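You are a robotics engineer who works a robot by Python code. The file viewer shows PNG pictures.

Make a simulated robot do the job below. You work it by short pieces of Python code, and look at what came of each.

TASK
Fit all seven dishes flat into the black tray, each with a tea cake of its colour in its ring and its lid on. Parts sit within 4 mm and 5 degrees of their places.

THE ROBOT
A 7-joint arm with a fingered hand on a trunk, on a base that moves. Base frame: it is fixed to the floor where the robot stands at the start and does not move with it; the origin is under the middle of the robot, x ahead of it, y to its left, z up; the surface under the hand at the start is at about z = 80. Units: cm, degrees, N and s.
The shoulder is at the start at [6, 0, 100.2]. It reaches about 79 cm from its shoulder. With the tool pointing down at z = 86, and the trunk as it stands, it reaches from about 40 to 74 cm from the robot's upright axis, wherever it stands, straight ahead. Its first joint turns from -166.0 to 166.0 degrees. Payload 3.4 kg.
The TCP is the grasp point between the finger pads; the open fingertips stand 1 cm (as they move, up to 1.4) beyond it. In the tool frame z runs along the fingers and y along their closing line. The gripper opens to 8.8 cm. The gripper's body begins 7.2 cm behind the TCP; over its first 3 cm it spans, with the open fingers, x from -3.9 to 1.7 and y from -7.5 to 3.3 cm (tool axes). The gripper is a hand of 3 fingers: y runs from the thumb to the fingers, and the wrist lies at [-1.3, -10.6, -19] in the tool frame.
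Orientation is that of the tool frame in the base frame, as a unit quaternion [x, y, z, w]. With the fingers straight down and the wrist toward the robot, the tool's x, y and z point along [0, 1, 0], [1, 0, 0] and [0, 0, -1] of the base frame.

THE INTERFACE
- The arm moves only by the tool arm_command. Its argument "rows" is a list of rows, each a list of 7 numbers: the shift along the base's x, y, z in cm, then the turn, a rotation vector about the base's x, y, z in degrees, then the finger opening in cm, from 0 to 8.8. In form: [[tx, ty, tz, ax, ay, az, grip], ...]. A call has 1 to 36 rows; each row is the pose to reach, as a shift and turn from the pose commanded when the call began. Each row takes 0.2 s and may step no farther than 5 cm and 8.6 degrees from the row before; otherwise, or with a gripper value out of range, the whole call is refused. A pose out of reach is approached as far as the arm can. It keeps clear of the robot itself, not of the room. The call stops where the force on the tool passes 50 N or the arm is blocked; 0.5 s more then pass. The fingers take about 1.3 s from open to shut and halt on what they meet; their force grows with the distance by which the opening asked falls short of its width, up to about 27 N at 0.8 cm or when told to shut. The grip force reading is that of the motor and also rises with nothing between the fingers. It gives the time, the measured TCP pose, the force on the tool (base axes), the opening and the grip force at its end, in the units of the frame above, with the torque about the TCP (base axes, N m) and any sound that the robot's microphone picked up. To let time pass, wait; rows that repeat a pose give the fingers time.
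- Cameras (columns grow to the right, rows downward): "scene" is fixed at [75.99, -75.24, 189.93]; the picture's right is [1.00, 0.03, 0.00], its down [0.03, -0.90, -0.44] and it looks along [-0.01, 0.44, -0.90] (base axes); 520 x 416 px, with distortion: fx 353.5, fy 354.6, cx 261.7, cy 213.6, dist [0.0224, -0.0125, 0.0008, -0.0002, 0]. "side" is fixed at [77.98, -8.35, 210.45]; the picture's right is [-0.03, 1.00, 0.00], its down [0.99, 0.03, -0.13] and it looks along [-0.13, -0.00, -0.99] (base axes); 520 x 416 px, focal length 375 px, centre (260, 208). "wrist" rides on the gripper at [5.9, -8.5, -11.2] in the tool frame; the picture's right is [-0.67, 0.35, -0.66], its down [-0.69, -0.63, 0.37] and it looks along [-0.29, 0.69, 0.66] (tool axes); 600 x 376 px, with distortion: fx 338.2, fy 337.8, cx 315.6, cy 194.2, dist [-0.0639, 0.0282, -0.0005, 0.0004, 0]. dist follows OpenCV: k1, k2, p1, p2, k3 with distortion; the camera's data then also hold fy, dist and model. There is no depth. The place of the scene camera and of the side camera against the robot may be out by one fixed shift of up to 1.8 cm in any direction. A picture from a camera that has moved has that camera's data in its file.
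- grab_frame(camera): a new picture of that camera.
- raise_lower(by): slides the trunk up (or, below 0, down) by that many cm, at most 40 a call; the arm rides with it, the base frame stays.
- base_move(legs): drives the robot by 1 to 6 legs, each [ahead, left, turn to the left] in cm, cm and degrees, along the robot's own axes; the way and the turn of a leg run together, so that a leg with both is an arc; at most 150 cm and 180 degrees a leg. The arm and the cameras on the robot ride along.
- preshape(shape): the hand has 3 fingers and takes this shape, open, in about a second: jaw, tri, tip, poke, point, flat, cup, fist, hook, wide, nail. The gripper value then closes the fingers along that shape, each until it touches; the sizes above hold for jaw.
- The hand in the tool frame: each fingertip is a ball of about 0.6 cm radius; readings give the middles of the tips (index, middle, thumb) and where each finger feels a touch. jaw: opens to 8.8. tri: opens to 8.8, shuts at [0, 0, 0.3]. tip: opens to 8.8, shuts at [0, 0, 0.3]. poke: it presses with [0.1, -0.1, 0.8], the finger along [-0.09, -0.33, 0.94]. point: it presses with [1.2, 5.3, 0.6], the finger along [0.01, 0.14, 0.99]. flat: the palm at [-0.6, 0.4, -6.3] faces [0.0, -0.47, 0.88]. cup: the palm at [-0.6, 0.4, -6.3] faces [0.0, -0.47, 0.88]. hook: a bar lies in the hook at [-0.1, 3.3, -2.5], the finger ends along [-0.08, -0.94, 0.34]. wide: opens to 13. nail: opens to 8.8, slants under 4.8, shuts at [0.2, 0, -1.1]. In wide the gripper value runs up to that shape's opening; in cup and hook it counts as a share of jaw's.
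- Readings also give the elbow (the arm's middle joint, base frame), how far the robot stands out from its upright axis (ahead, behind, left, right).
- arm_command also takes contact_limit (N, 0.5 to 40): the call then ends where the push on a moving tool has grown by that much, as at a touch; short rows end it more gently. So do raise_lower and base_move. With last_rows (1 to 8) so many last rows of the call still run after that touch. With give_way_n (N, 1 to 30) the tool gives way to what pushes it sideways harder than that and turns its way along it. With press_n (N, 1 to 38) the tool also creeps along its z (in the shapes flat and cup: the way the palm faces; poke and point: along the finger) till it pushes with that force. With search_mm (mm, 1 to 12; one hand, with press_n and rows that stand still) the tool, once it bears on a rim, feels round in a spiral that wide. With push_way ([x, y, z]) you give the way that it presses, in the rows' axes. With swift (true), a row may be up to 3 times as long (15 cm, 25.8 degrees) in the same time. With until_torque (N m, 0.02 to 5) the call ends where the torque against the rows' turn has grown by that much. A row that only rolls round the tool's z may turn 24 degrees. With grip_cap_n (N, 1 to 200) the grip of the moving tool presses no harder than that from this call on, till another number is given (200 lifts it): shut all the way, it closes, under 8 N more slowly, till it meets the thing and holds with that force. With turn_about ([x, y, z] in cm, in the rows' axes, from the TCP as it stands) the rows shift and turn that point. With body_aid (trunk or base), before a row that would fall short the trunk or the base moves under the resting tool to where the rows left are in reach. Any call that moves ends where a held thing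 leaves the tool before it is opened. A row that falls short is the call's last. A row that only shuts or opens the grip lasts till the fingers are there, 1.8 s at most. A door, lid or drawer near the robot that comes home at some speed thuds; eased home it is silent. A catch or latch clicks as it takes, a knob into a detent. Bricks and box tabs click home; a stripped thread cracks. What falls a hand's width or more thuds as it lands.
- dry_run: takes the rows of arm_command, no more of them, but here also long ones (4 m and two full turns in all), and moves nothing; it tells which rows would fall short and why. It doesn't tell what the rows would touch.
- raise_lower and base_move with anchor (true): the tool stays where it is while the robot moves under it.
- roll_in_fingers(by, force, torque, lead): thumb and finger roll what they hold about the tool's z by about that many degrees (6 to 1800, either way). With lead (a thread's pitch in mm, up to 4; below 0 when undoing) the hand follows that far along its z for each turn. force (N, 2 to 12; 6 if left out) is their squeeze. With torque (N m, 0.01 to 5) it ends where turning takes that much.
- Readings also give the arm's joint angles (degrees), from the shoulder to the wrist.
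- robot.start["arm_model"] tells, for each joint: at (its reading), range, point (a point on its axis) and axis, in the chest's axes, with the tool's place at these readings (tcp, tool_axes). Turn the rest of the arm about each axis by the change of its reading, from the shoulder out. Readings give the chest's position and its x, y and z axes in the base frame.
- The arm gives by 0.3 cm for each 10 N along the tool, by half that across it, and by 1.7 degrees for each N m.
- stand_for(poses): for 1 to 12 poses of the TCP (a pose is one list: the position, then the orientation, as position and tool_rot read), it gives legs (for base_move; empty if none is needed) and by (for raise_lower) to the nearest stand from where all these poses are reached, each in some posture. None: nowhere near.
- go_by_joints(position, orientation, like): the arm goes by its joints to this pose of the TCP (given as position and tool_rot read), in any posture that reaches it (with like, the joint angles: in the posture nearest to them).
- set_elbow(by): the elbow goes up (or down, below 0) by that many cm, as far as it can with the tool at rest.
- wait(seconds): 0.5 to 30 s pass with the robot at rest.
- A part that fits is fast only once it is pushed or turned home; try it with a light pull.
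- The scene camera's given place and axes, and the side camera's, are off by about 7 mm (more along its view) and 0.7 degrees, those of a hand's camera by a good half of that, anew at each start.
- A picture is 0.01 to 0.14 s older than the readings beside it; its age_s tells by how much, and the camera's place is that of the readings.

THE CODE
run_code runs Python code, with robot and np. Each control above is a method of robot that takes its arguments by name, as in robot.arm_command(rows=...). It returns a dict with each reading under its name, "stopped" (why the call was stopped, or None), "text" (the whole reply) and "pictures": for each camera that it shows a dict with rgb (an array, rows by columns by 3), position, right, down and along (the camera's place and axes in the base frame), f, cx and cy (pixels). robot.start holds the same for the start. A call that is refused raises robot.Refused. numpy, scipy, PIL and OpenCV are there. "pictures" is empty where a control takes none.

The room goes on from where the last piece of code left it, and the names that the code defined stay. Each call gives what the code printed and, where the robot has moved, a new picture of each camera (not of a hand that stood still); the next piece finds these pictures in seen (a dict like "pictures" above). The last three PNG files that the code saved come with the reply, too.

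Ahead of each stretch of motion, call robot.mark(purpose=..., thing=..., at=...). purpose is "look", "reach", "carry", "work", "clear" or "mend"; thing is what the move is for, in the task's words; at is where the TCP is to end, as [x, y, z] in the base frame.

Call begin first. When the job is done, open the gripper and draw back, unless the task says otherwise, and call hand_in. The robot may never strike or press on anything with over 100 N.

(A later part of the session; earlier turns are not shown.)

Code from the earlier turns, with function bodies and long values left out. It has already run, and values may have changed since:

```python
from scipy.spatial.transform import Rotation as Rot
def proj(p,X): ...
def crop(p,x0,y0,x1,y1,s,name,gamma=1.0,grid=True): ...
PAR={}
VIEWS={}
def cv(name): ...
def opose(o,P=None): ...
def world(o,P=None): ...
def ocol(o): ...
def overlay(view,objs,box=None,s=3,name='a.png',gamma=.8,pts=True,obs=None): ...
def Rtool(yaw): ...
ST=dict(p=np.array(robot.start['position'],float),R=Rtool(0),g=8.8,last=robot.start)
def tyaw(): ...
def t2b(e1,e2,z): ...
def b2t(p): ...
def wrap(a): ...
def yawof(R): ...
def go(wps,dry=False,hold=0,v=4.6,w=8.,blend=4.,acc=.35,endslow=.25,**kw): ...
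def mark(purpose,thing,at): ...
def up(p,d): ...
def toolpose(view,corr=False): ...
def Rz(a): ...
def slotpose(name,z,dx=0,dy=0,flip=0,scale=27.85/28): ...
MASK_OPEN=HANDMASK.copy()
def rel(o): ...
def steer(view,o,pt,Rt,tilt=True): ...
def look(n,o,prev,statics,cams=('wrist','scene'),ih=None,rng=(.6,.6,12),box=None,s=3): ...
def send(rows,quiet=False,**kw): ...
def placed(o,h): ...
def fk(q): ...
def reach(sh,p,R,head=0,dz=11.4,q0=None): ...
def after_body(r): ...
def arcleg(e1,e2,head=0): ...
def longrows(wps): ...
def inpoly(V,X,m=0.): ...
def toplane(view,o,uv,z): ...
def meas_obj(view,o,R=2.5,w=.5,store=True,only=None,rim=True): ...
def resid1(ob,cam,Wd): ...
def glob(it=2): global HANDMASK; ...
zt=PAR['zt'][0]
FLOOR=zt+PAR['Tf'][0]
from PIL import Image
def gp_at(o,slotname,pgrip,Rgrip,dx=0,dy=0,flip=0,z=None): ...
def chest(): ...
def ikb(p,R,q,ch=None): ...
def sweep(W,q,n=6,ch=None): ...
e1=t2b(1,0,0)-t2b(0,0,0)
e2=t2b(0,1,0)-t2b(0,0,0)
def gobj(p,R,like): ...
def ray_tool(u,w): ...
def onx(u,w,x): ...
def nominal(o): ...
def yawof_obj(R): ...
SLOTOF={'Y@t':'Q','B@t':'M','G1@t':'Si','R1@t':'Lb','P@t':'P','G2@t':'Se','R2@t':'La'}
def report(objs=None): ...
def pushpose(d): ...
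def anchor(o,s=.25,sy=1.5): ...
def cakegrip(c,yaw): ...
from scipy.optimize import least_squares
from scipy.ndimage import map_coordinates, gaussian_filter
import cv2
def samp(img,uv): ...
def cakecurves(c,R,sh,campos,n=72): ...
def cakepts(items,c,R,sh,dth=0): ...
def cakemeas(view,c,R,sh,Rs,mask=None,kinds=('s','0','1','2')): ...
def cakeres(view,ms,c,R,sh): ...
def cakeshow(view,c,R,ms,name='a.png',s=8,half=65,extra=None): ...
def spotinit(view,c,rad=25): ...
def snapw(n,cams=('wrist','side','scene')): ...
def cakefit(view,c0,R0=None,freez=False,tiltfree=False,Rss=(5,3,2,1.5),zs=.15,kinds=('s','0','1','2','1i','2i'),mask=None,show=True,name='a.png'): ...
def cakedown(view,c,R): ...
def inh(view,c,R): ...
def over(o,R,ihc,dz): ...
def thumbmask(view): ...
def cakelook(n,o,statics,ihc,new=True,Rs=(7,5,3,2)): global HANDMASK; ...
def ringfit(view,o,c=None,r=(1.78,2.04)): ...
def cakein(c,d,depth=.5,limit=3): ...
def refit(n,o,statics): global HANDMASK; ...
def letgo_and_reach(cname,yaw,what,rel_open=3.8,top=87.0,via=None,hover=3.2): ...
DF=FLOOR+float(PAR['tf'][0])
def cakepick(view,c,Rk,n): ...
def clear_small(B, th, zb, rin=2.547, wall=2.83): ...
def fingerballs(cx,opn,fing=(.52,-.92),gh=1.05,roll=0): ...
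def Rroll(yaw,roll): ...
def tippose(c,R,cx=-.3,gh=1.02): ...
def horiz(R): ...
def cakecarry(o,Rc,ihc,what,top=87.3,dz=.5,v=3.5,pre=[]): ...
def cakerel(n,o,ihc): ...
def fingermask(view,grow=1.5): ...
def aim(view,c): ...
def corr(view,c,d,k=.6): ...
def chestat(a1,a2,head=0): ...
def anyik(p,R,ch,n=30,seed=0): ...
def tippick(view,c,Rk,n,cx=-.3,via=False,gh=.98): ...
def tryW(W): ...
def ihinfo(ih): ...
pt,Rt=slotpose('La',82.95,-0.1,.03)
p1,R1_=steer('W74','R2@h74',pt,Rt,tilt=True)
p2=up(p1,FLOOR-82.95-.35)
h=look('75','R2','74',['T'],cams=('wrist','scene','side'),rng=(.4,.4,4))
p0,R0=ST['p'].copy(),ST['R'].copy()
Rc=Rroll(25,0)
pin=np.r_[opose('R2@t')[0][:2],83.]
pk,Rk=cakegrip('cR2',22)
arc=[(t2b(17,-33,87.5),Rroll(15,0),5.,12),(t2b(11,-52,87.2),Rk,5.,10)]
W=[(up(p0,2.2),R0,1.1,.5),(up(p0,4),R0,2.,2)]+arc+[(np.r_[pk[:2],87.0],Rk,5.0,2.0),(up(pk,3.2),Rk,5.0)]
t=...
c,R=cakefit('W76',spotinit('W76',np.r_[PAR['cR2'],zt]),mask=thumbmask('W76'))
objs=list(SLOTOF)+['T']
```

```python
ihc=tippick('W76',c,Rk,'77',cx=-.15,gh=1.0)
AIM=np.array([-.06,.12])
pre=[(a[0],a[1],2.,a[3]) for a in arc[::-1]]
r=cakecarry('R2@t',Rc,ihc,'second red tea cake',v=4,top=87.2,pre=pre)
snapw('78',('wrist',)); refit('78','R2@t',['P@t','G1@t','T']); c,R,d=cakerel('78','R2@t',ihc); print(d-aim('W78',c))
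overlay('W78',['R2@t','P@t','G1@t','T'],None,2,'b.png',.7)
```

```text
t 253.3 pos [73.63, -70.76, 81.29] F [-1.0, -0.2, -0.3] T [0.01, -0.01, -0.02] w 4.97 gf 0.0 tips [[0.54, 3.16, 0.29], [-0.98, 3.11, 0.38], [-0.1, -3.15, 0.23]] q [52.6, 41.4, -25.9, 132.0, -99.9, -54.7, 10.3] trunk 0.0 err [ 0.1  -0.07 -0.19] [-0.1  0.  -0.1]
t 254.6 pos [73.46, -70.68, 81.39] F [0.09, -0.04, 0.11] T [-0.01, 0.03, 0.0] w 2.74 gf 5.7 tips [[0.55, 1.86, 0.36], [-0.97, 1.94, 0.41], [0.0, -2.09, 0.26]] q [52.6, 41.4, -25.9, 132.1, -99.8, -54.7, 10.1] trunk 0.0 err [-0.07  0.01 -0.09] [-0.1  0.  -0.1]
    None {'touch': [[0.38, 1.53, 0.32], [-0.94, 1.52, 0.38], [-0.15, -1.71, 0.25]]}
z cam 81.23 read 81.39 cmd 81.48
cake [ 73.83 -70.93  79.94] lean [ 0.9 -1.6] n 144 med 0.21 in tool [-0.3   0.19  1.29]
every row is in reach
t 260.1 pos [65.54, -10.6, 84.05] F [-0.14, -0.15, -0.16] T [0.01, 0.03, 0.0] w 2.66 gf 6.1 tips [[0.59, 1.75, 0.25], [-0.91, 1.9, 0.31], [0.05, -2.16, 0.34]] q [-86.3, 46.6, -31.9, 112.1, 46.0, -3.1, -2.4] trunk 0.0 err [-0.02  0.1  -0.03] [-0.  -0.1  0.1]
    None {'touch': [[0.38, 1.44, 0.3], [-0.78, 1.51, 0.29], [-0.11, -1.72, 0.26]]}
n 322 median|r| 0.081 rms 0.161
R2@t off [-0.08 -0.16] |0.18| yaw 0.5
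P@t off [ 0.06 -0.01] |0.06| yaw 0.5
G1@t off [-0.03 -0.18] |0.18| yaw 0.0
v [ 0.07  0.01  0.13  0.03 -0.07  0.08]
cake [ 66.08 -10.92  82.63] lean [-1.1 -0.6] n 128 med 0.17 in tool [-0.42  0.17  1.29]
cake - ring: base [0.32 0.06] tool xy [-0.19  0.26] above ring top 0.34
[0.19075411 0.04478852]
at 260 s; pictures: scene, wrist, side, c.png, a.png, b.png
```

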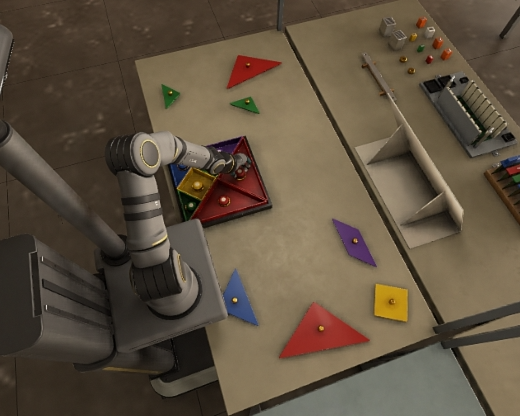

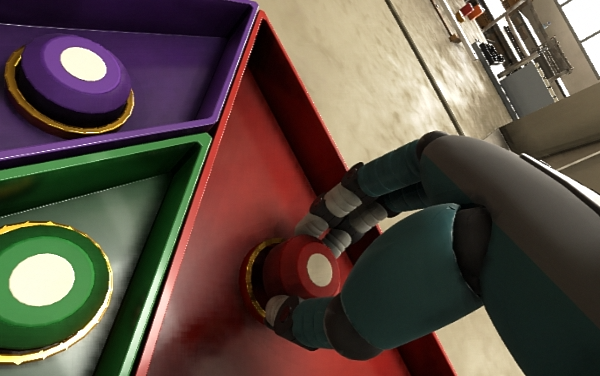

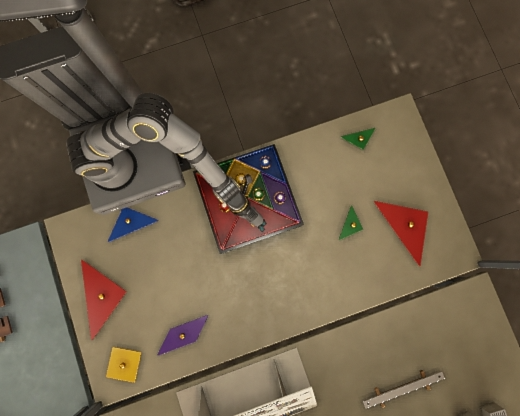

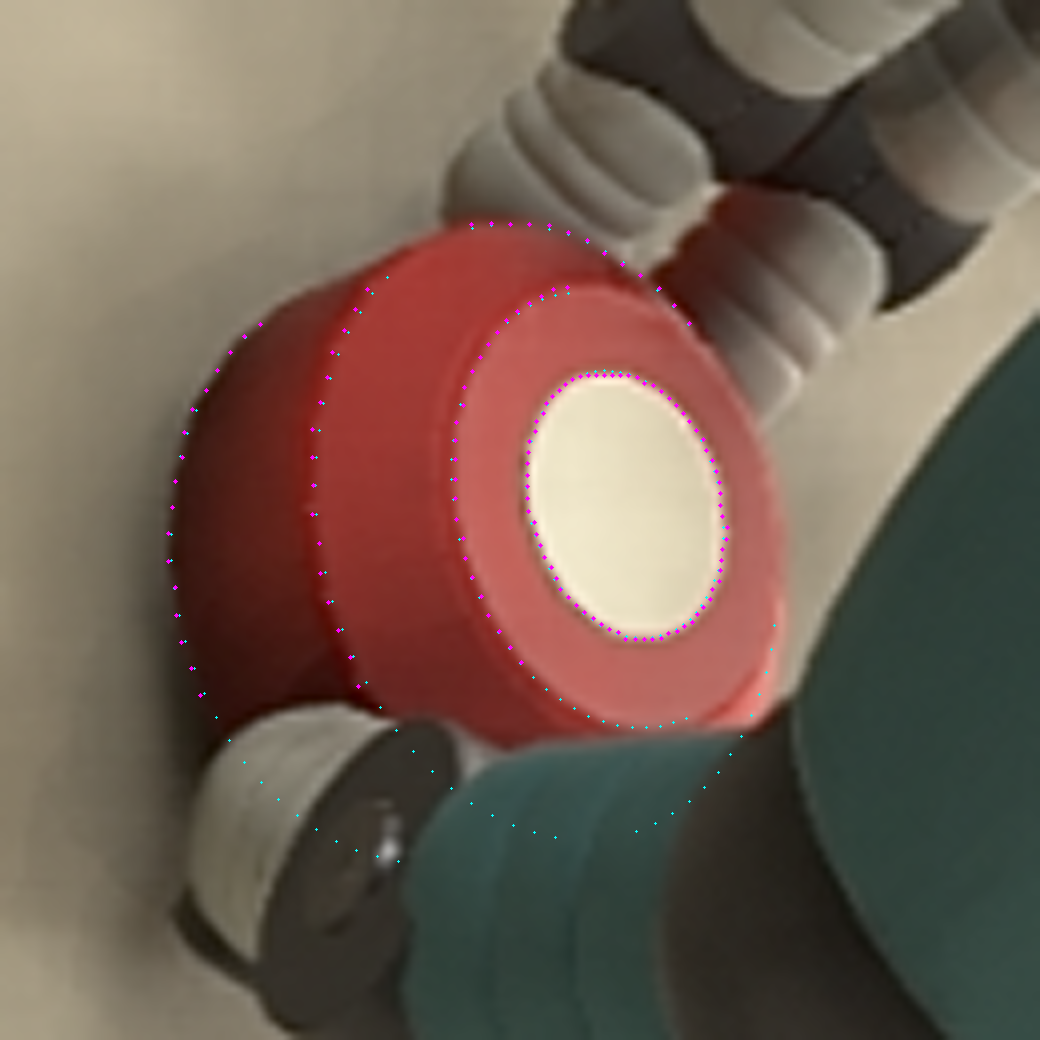

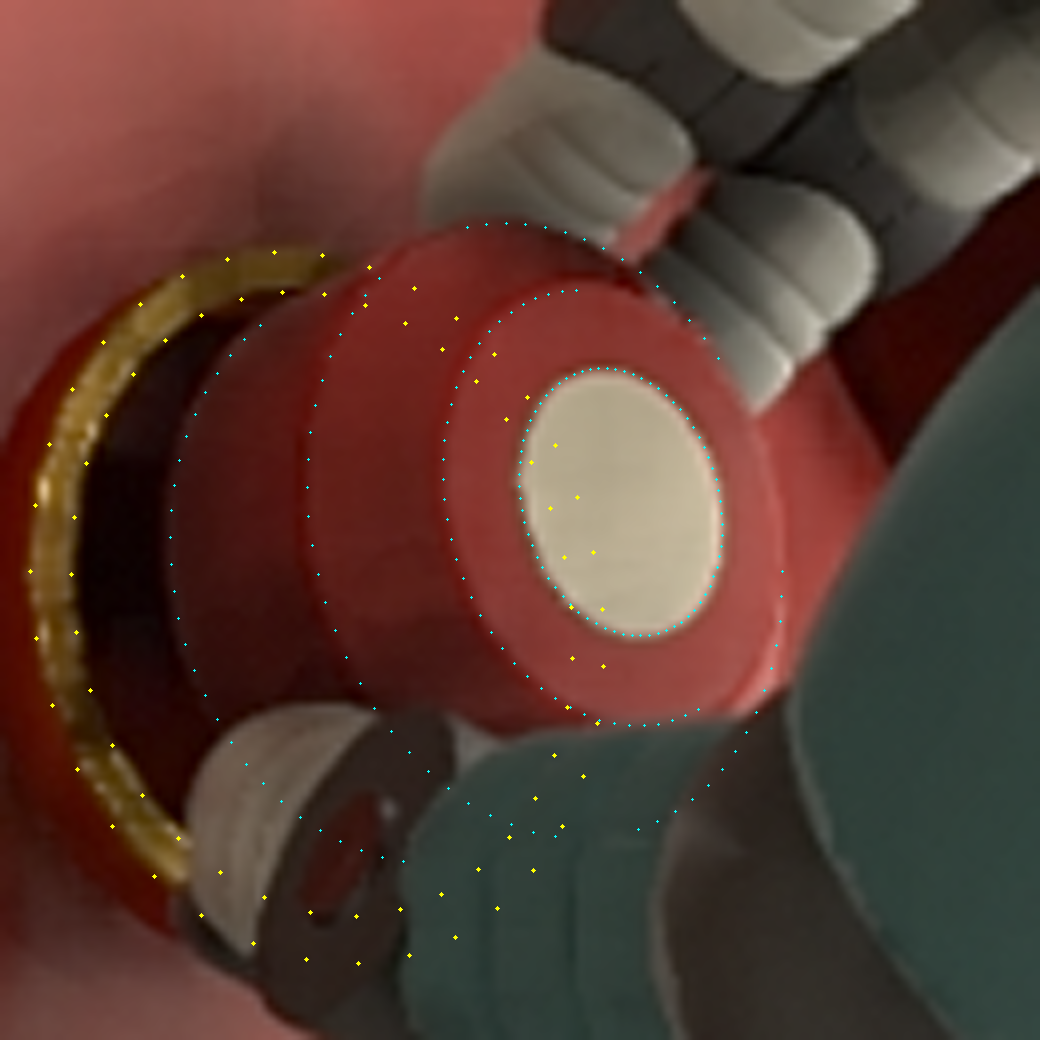

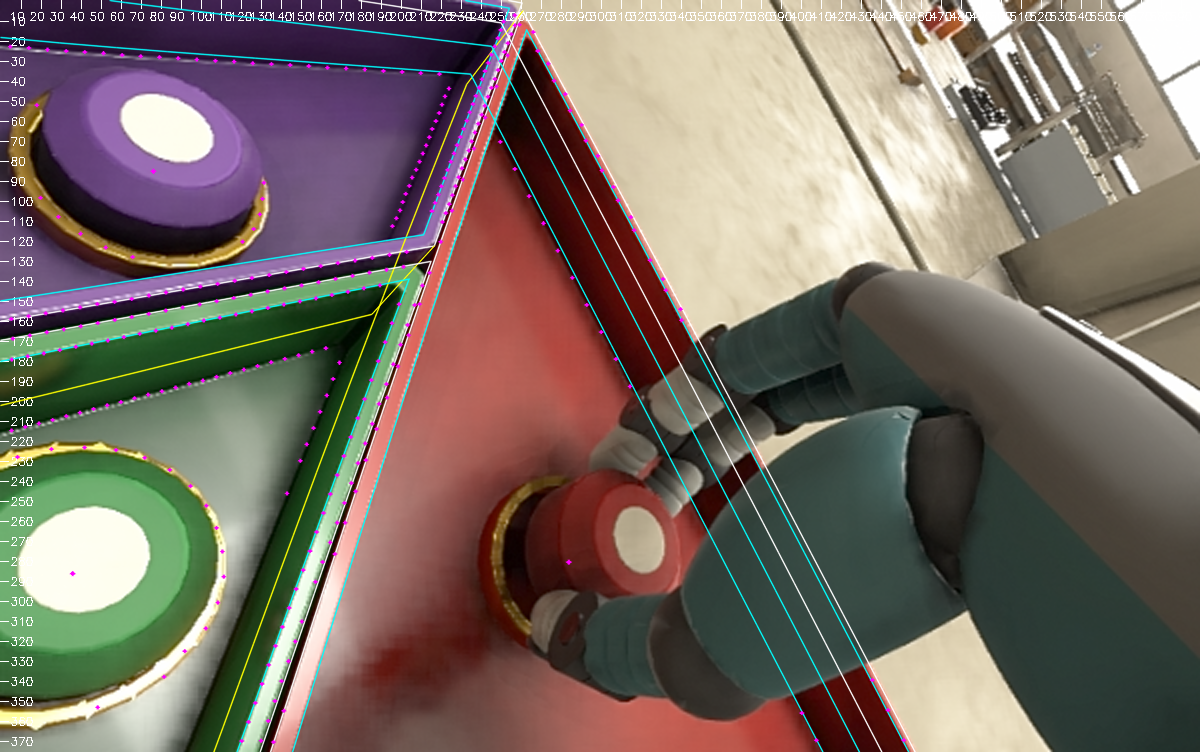

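```python
err=np.array(ST['last']['position'])-ST['p']
dd=d-aim('W78',c)*1.35-.5*err[:2]; print(dd)
r=cakein(c,dd,depth=.5)
snapw('79',('wrist',)); refit('79','R2@t',['P@t','G1@t','T']); c,R,d=cakerel('79','R2@t',ihc); print(d-aim('W79',c))
```

```text
[ 0.15420981 -0.00982187]
t 261.8 pos [65.39, -10.62, 83.2] F [0.0, 0.6, 0.7] T [0.02, -0.03, -0.02] w 2.63 gf 5.9 tips [[0.59, 1.75, 0.25], [-0.91, 1.9, 0.31], [-0.09, -2.16, 0.3]] q [-85.2, 47.7, -30.3, 111.6, 45.9, -4.4, -2.0] trunk 0.0 err [-0.01  0.07 -0.04] [-0.  -0.1  0.1]
    None {'touch': [[0.42, 1.37, 0.35], [-0.87, 1.59, 0.36], [-0.16, -1.63, 0.23]]}
n 317 median|r| 0.08 rms 0.159
R2@t off [-0.12 -0.13] |0.17| yaw 0.4
P@t off [0.06 0.02] |0.06| yaw 0.5
G1@t off [-0.04 -0.15] |0.15| yaw 0.0
v [ 0.03  0.05  0.04  0.07 -0.06  0.1 ]
cake [ 65.93 -10.88  81.78] lean [-2. -1.] n 137 med 0.21 in tool [-0.43  0.19  1.29]
cake - ring: base [0.21 0.08] tool xy [-0.1  0.2] above ring top -0.51
[0.08660966 0.06005622]
at 262 s; pictures: scene, wrist, side, a.png
```

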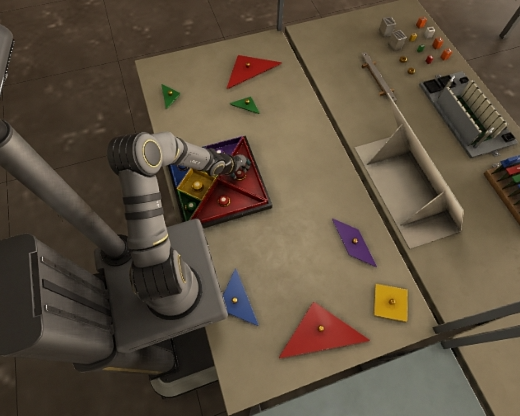

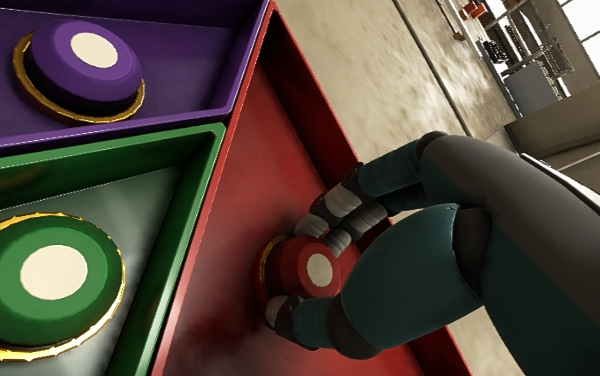

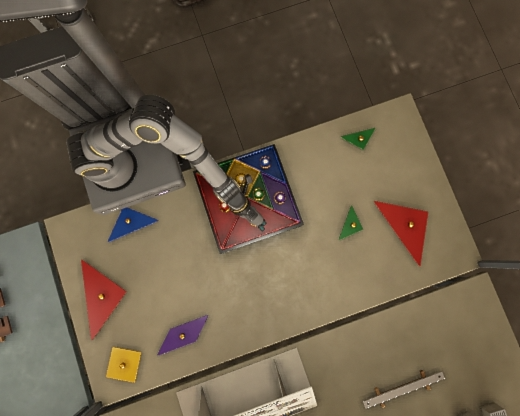

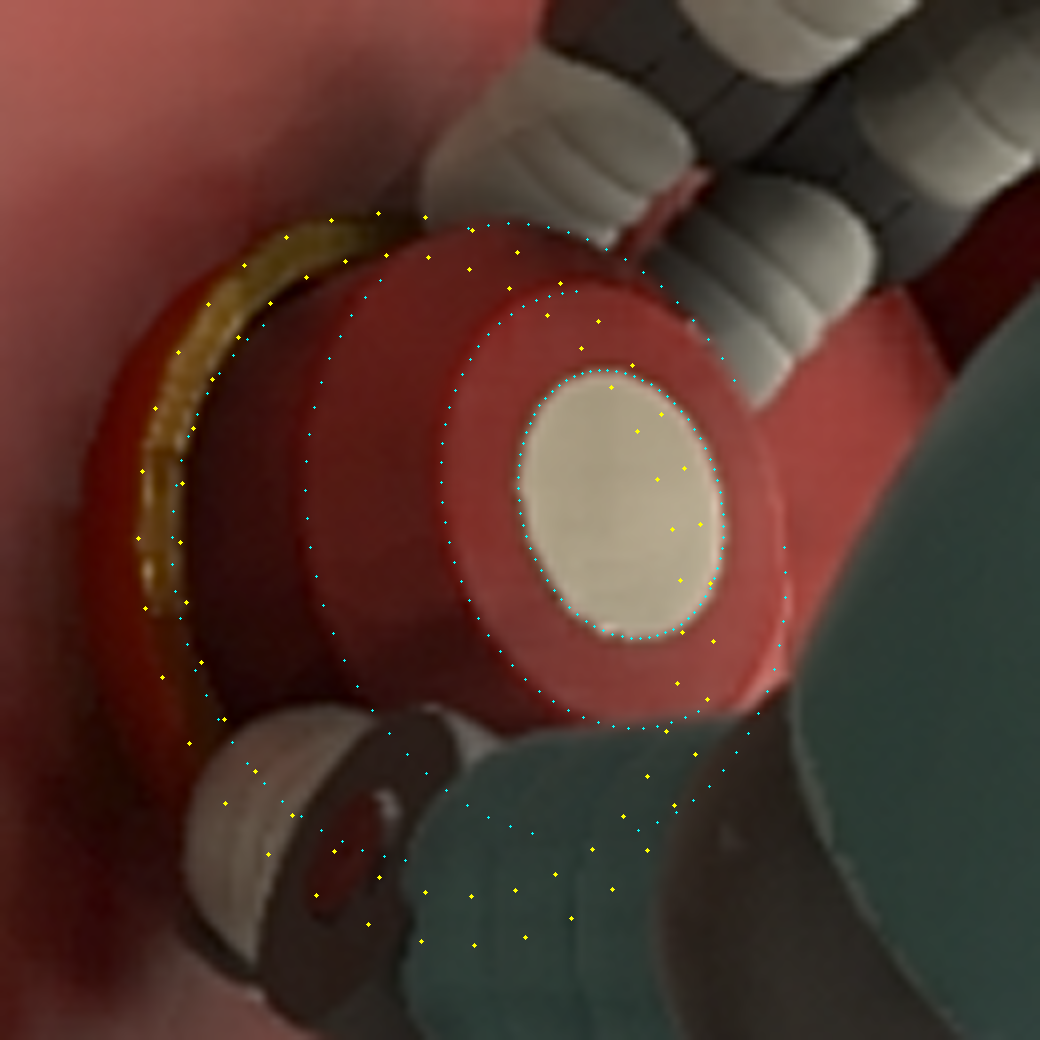

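```python
crop(VIEWS['W76'],120,20,260,140,8,'a.png',.6)
crop(VIEWS['W57'],350,0,440,100,11,'b.png',.6)
crop(VIEWS['W67'],285,0,385,65,11,'c.png',.6)
for o in ['lY','lP','lR2','lB','lG1','lG2','lR1']: print(o,rel(o)[1],rel(o)[3],rel(o)[5])
print(type(world('lY')), [np.shape(x) if not isinstance(x,(str,float)) else x for x in (world('lY').values() if isinstance(world('lY'),dict) else world('lY'))], world('lY').keys() if isinstance(world('lY'),dict) else '')
```

```text
lY [ 38.81 -56.14] 80.08 -119.1
lP [ 36.31 -35.02] 80.08 91.1
lR2 [ 15.56 -56.62] 80.08 81.9
lB [ -5.89 -41.14] 80.08 -175.3
lG1 [-7.17 44.48] 80.08 -4.5
lG2 [20.36 31.07] 80.08 49.5
lR1 [26.55 49.68] 80.08 104.1
<class 'dict'> [(4, 3), (4, 3), (1, 3)] dict_keys(['top', 'bot', 'c'])
at 262 s; pictures: a.png, b.png, c.png
```

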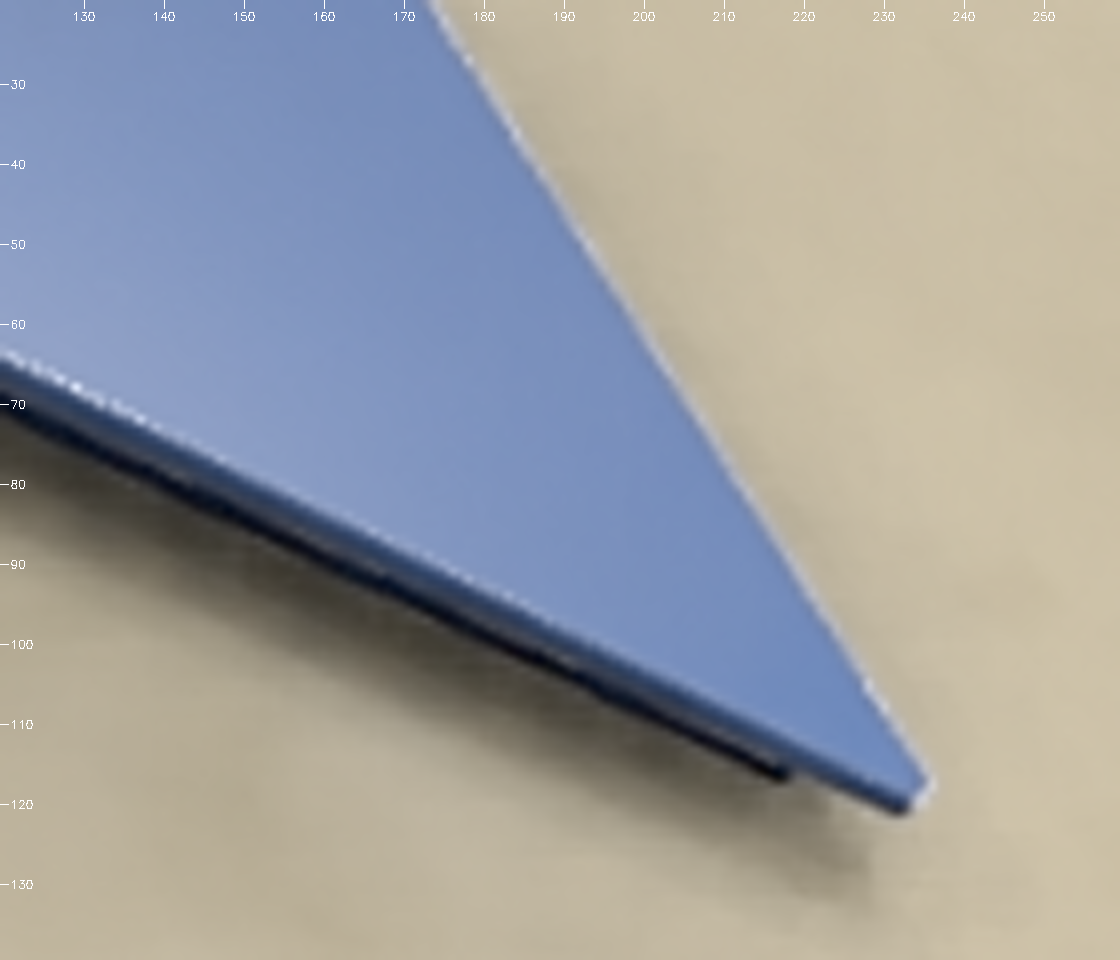

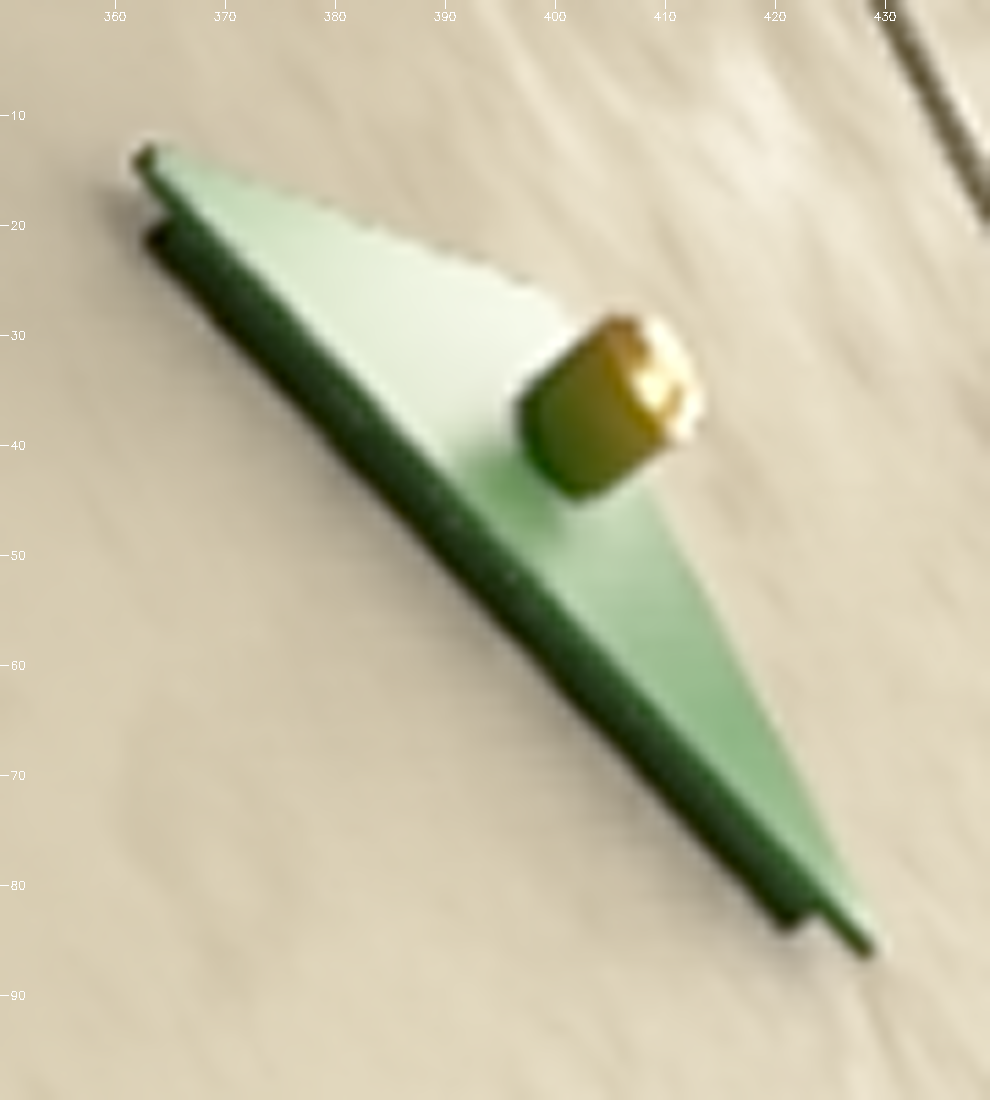

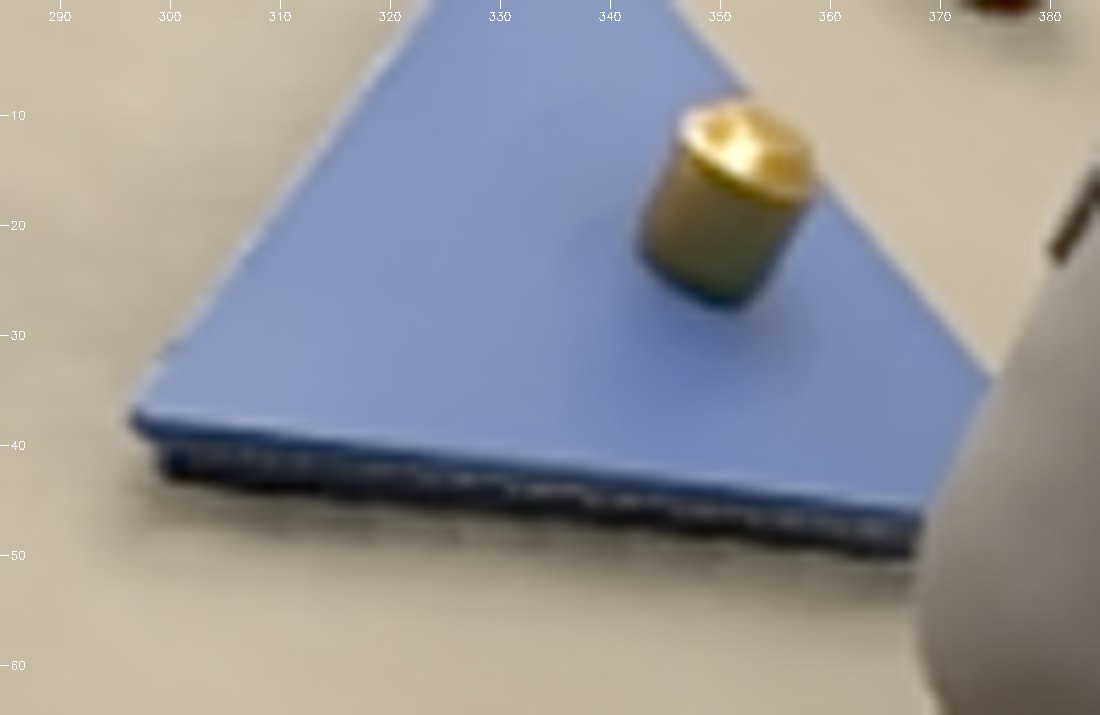

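```python
HL=.9
def knobgrip(o,yaw,c=None,gh=.88):
    R=Rtool(tyaw()+yaw); c=opose(o)[0] if c is None else c
    return np.r_[c[:2],zt+HL+gh+.32]+R[:,0]*.15,R
p0,R0=ST['p'].copy(),ST['R'].copy()
pk,Rk=knobgrip('lY',-20)
Rc=Rroll(54,0); pin=np.r_[opose('Y@t')[0][:2],86.]
W=[(np.r_[p0[:2],87.0],R0,3.8,1.5),(np.r_[pk[:2],87.5]-3*e1+2*e2,Rk,3.6,2.0),(up(pk,3.3),Rk,3.6)]
t=robot.dry_run(rows=longrows([w[:3] for w in W]+[(pk,Rk,5.),(up(pk,6),Rk,5.),(up(pin,3),Rc,5.),(pin,Rc,5.)]))['text']; print(t.split('\n')[0]); assert 'every row' in t
mark('clear','second red tea cake',up(p0,4))
r=send([[0,0,0,0,0,0,3.8]])
snapw('80',('wrist',)); PAR['v_W80'][:]=PAR['v_W79']; p=opose('R2@t')[0]
cc,RR=cakefit('W80',spotinit('W80',np.r_[p[:2],DF],10),mask=thumbmask('W80'),kinds=('s','1i','2i','1','2'),name='c.png',tiltfree=True); print('seated offset',(cc[:2]-p[:2]-aim('W80',cc)).round(2))
mark('reach','yellow lid',pk)
r=go(W,v=4.4,hold=1)
snapw('81')
overlay('W81',['lY'],(60,130,420,376),4,'a.png',.7)
```

```text
every row is in reach
t 263.3 pos [65.4, -10.63, 83.17] F [0.15, 0.2, 0.73] T [0.0, -0.01, -0.02] w 3.92 gf 0.1 tips [[0.59, 2.46, 0.35], [-0.96, 2.47, 0.41], [0.05, -2.7, 0.19]] q [-85.1, 47.7, -30.2, 111.6, 45.8, -4.4, -2.0] trunk 0.0 err [-0.    0.06 -0.07] [-0.  -0.1  0.1]
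cake [ 65.76 -10.92  81.62] lean [ 0.2 -1. ] n 148 med 0.22 in tool [-0.32  0.04  1.42]
seated offset [-0.08  0.02]
t 268.2 pos [114.53, -51.94, 85.38] F [0.3, -0.4, -0.6] T [0.0, 0.03, 0.0] w 3.62 gf 0.0 tips [[0.46, 2.39, 0.41], [-0.96, 2.47, 0.41], [-0.01, -2.54, 0.34]] q [17.9, 63.8, -2.7, 62.8, 4.4, 16.3, -1.6] trunk 0.0 err [-0.04  0.07 -0.1 ] [ 0.2  0.  -0.1]
at 268 s; pictures: scene, wrist, side, c.png, a.png
```

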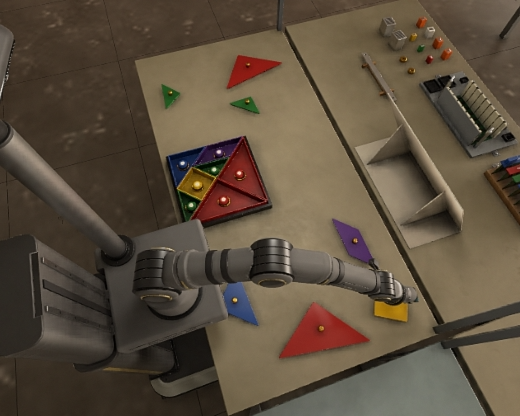

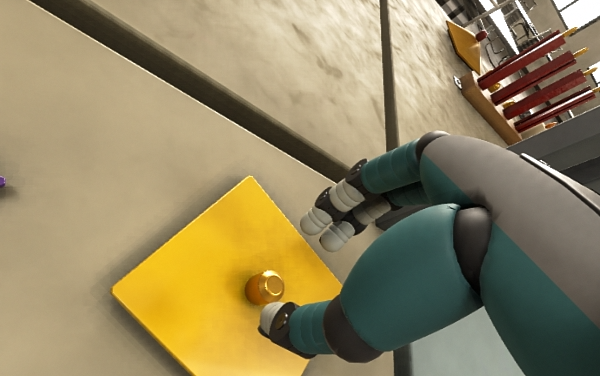

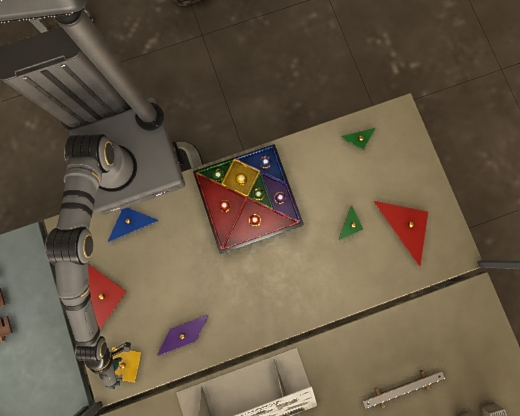

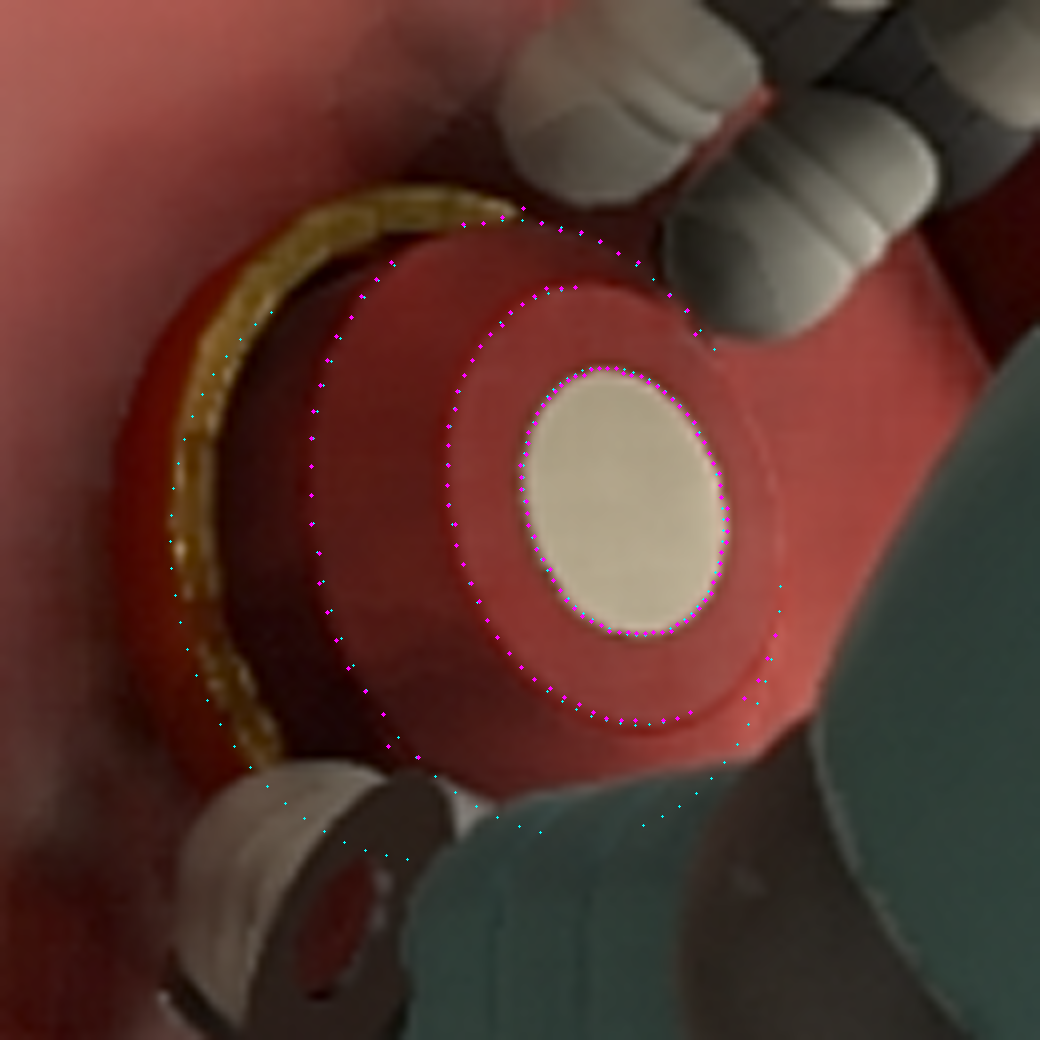

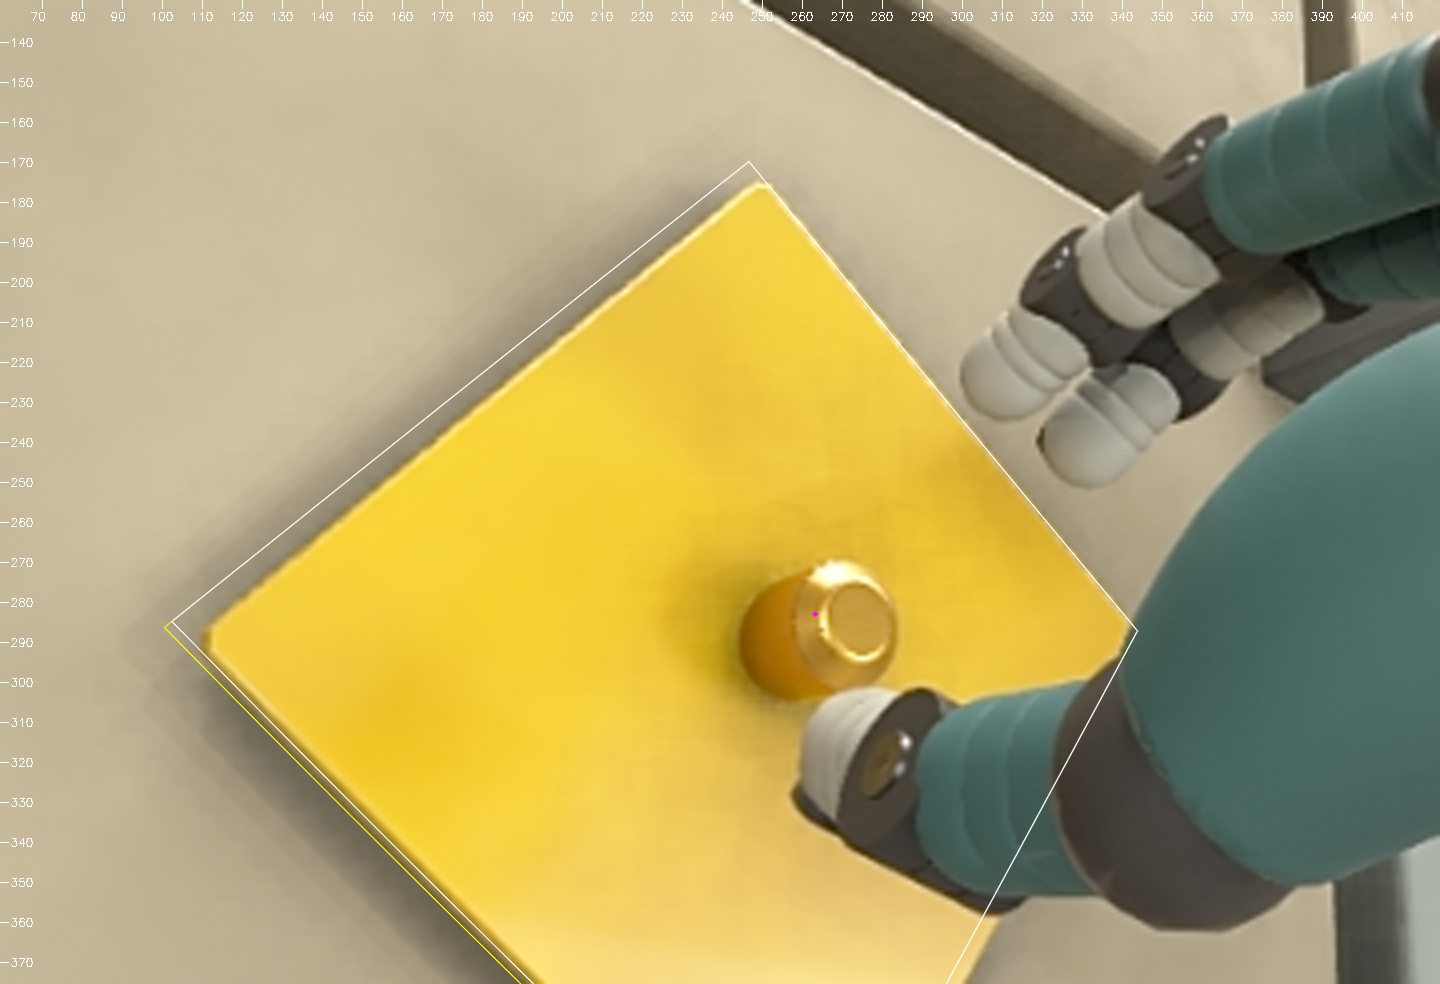

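```python
def localpoly(o):
    p,R=opose(o); P=(world(o)['top']-p)@R; P=P[:,:2]
    if np.cross(P[1]-P[0],P[2]-P[1])<0: P=P[::-1]
    N=np.array([[d[1],-d[0]] for d in np.roll(P,-1,0)-P]); N/=np.linalg.norm(N,axis=1)[:,None]
    D=(N*P).sum(1)+float(PAR['gl'][0]); return N,D      # nominal outline: N.x = D
def inset(N,D,g):
    n=len(N); return np.array([np.linalg.solve(N[[i-1,i]],D[[i-1,i]]-g) for i in range(n)])
LP={o:localpoly(o) for o in ['lY','lP','lR2','lB','lG1','lG2','lR1']}
LS=dict(gl=.12,hl=.9,tl=.27,gp=.46,rk=.75,hk=1.4,rt=.4,ht=1.7)
def liditems(o,c,R,campos,sh,step=.22):
    N,D=LP[o]; V=inset(N,D,sh['gl']); cam=R.T@(campos-c); out=[]; n=len(N)
    for i in range(n):
        L=np.linalg.norm(V[(i+1)%n]-V[i]); ts=np.arange(.7,L-.7,step)/L; out_=N[i]@cam[:2]-(D[i]-sh['gl']); slope=out_/(cam[2]-sh['hl'])
        for t in ts:
            if slope<=.03: out.append(('t',i,t))
            else:
                if slope>.35: out.append(('ti',i,t))
                d=slope*(sh['hl']-sh['tl'])-(sh['gp']-sh['gl'])
                if d<-.02 and slope>.2: out.append(('b',i,t))
                elif slope<=.2: out.append(('b',i,t))
                elif d>.08 and 1.3<t*L<L-1.3: out.append(('p',i,t))
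    a0=np.arctan2(cam[1],cam[0])
    for a in np.radians(np.arange(-75,76,10)): out.append(('k0',0,a0+a))
    for a in np.radians(np.arange(105,256,10)): out.append(('k1',0,a0+a))
    for z in (.3,.5,.7): out+= [('kl',z,a0+np.pi/2*.97),('kl',z,a0-np.pi/2*.97)]
    return out
def lidpts(o,items,c,R,sh,eps=0):
    N,D=LP[o]; V=inset(N,D,sh['gl']); Vp=inset(N,D,sh['gp']); n=len(N); P=[]
    for k,i,t in items:
        if k[0]=='k':
            z={'k0':0,'k1':sh['hk'],'kl':i*sh['hk']}[k]; a=t+(0 if k=='kl' else eps); P.append([sh['rk']*np.cos(a),sh['rk']*np.sin(a),sh['hl']+z+(eps if k=='kl' else 0)])
        else:
            q=V[i]+(V[(i+1)%n]-V[i])*(t+eps)
            if k=='p': P.append(np.r_[q-N[i]*(sh['gp']-sh['gl']),0])
            else: P.append(np.r_[q,sh['hl']-(sh['tl'] if k=='b' else 0)])
    return c+np.array(P)@R.T
def lidmeas(view,o,c,R,sh,Rs,mask,kinds):
    v=cv(view); img=np.sqrt(gaussian_filter(VIEWS[view]['rgb'].astype(float),(.6,.6,0)))*16
    items=[i for i in liditems(o,c,R,np.array(v['position']),sh) if i[0] in kinds]
    X=lidpts(o,items,c,R,sh); uv=proj(v,X); t=proj(v,lidpts(o,items,c,R,sh,.002))-uv; t/=np.linalg.norm(t,axis=1)[:,None]; nrm=np.c_[t[:,1],-t[:,0]]
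    dep=(X-np.array(v['position']))@np.array(v['along']); ang=np.arccos(dep/np.linalg.norm(X-np.array(v['position']),axis=1))
    s=np.arange(-Rs-1,Rs+1.01,.25); prof=np.mean([samp(img,(uv+t*k)[:,None]+nrm[:,None]*s[None,:,None]) for k in(-1,0,1)],0)
    g=np.linalg.norm(prof[:,4:]-prof[:,:-4],axis=2); sc=s[2:-2]; out=[]; H,Wd=img.shape[:2]
    for i,it in enumerate(items):
        if ang[i]>.95 or not(3<uv[i,0]<Wd-4 and 3<uv[i,1]<H-4): continue
        if mask is not None and mask[int(uv[i,1]),int(uv[i,0])]: continue
        j=np.argmax(g[i]*np.exp(-.5*(sc/(1.5*Rs))**2))
        if j in(0,len(sc)-1) or g[i,j]<5: continue
        a,b,cc=g[i,j-1:j+2]; d=sc[j]+(.125*(a-cc)/(a-2*b+cc) if a-2*b+cc<0 and b>=max(a,cc) else 0)
        out.append((it,uv[i]+nrm[i]*d,nrm[i]))
    return out
def lidres(view,o,ms,c,R,sh):
    uv=proj(cv(view),lidpts(o,[m[0] for m in ms],c,R,sh)); return ((uv-np.array([m[1] for m in ms]))*np.array([m[2] for m in ms])).sum(1)
def lidshow(view,o,c,R,ms,name='a.png',box=(0,0,450,376),s=3,extra=(),gamma=.7):
    v=cv(view); x0,y0,x1,y1=box; im=VIEWS[view]['rgb'][y0:y1,x0:x1].astype(float); im=(255*(im/255)**gamma).astype(np.uint8); im=cv2.resize(im,None,fx=s,fy=s,interpolation=cv2.INTER_CUBIC)
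    f=lambda q:(int((q[0]-x0+.5)*s),int((q[1]-y0+.5)*s))
    def dots(X,col,r):
        ang=np.arccos(((X-np.array(v['position']))@np.array(v['along']))/np.linalg.norm(X-np.array(v['position']),axis=1))
        for q in proj(v,X[ang<.95]): cv2.circle(im,f(q),r,col,-1)
    dots(lidpts(o,liditems(o,c,R,np.array(v['position']),LS),c,R,LS),(0,255,255),1)
    for m in ms: cv2.circle(im,f(m[1]),1,(255,0,255),-1)
    for X in extra: dots(X,(255,255,255),1)
    Image.fromarray(im).save(name)
ALLK=('t','ti','b','p','k0','k1','kl')
def handmask(view): return (MASK_OPEN>0)|fingermask(view,2.5)
def lidfit(view,o,c,R,Rss=(8,5,3,2,1.5),zs=1e-3,ts=1e-2,kinds=('t','b','p','k0','k1','kl'),mask=None,show=True,name='a.png',xys=10):
    c=np.array(c,float); c0=c.copy(); R0=R.copy(); mask=handmask(view) if mask is None else mask; x=np.r_[c,0,0,0]
    pose=lambda x:(x[:3],Rot.from_rotvec(np.radians(np.r_[x[3:5],0])).as_matrix()@Rz(x[5])@R0)
    for Rs in Rss:
        ms=lidmeas(view,o,*pose(x),LS,Rs,mask,kinds)
        F=lambda x:np.r_[lidres(view,o,ms,*pose(x),LS),(x[:2]-c0[:2])/xys,(x[2]-c0[2])/zs,x[3:5]/ts]
        sol=least_squares(F,x,loss='soft_l1',f_scale=.3 if Rs<4 else 1.); x=sol.x
    c,R=pose(x); tp,tR=toolpose(view,True)
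    if show:
        cnt={}
        for m in ms: k=m[0][0]+(str(m[0][1]) if m[0][0][0]!='k' else ''); cnt[k]=cnt.get(k,0)+1
        print('lid',b2t(c[:2]).round(2),'z %.2f yaw %.2f'%(c[2],wrap(yawof_obj(R)-tyaw())),'lean',np.degrees(R[:2,2]).round(1),'med',np.median(np.abs(sol.fun)).round(2),'in tool',(tR.T@(c-tp)).round(2),'rel yaw %.2f'%wrap(yawof_obj(R)-yawof(tR)),cnt)
        lidshow(view,o,c,R,ms,name)
    return c,R,ms
c,R=opose('lY'); c,R,ms=lidfit('W81','lY',c,R)
# shape, with all four edges in view
keys=['gl','rk','hk']
for it in range(2):
    ms=lidmeas('W81','lY',c,R,LS,2.5,handmask('W81'),('t','b','p','k0','k1','kl'))
    F=lambda x:lidres('W81','lY',ms,np.r_[x[:2],c[2]],Rz(x[2])@R,{**LS,**dict(zip(keys,x[3:]))})
    o=least_squares(F,np.r_[c[:2],0,[LS[k] for k in keys]],loss='soft_l1',f_scale=.3); c[:2]=o.x[:2]; R=Rz(o.x[2])@R; LS.update(zip(keys,o.x[3:])); print({k:round(float(x),3) for k,x in LS.items()},np.median(np.abs(o.fun)))
lidshow('W81','lY',c,R,ms,box=(90,150,370,376),s=5)
```

```text
lid [ 38.79 -56.47] z 80.08 yaw -119.20 lean [ 0. -0.] med 0.28 in tool [-0.36  0.07  5.15] rel yaw -99.16 {'t0': 14, 't1': 38, 'b2': 20, 't3': 4, 'k0': 16, 'k1': 9, 'kl': 3}
{'gl': 0.16, 'hl': 0.9, 'tl': 0.27, 'gp': 0.46, 'rk': 0.717, 'hk': 1.316, 'rt': 0.4, 'ht': 1.7} 0.15547111639695152
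{'gl': 0.164, 'hl': 0.9, 'tl': 0.27, 'gp': 0.46, 'rk': 0.717, 'hk': 1.262, 'rt': 0.4, 'ht': 1.7} 0.14766881587502473
at 268 s; pictures: a.png
```

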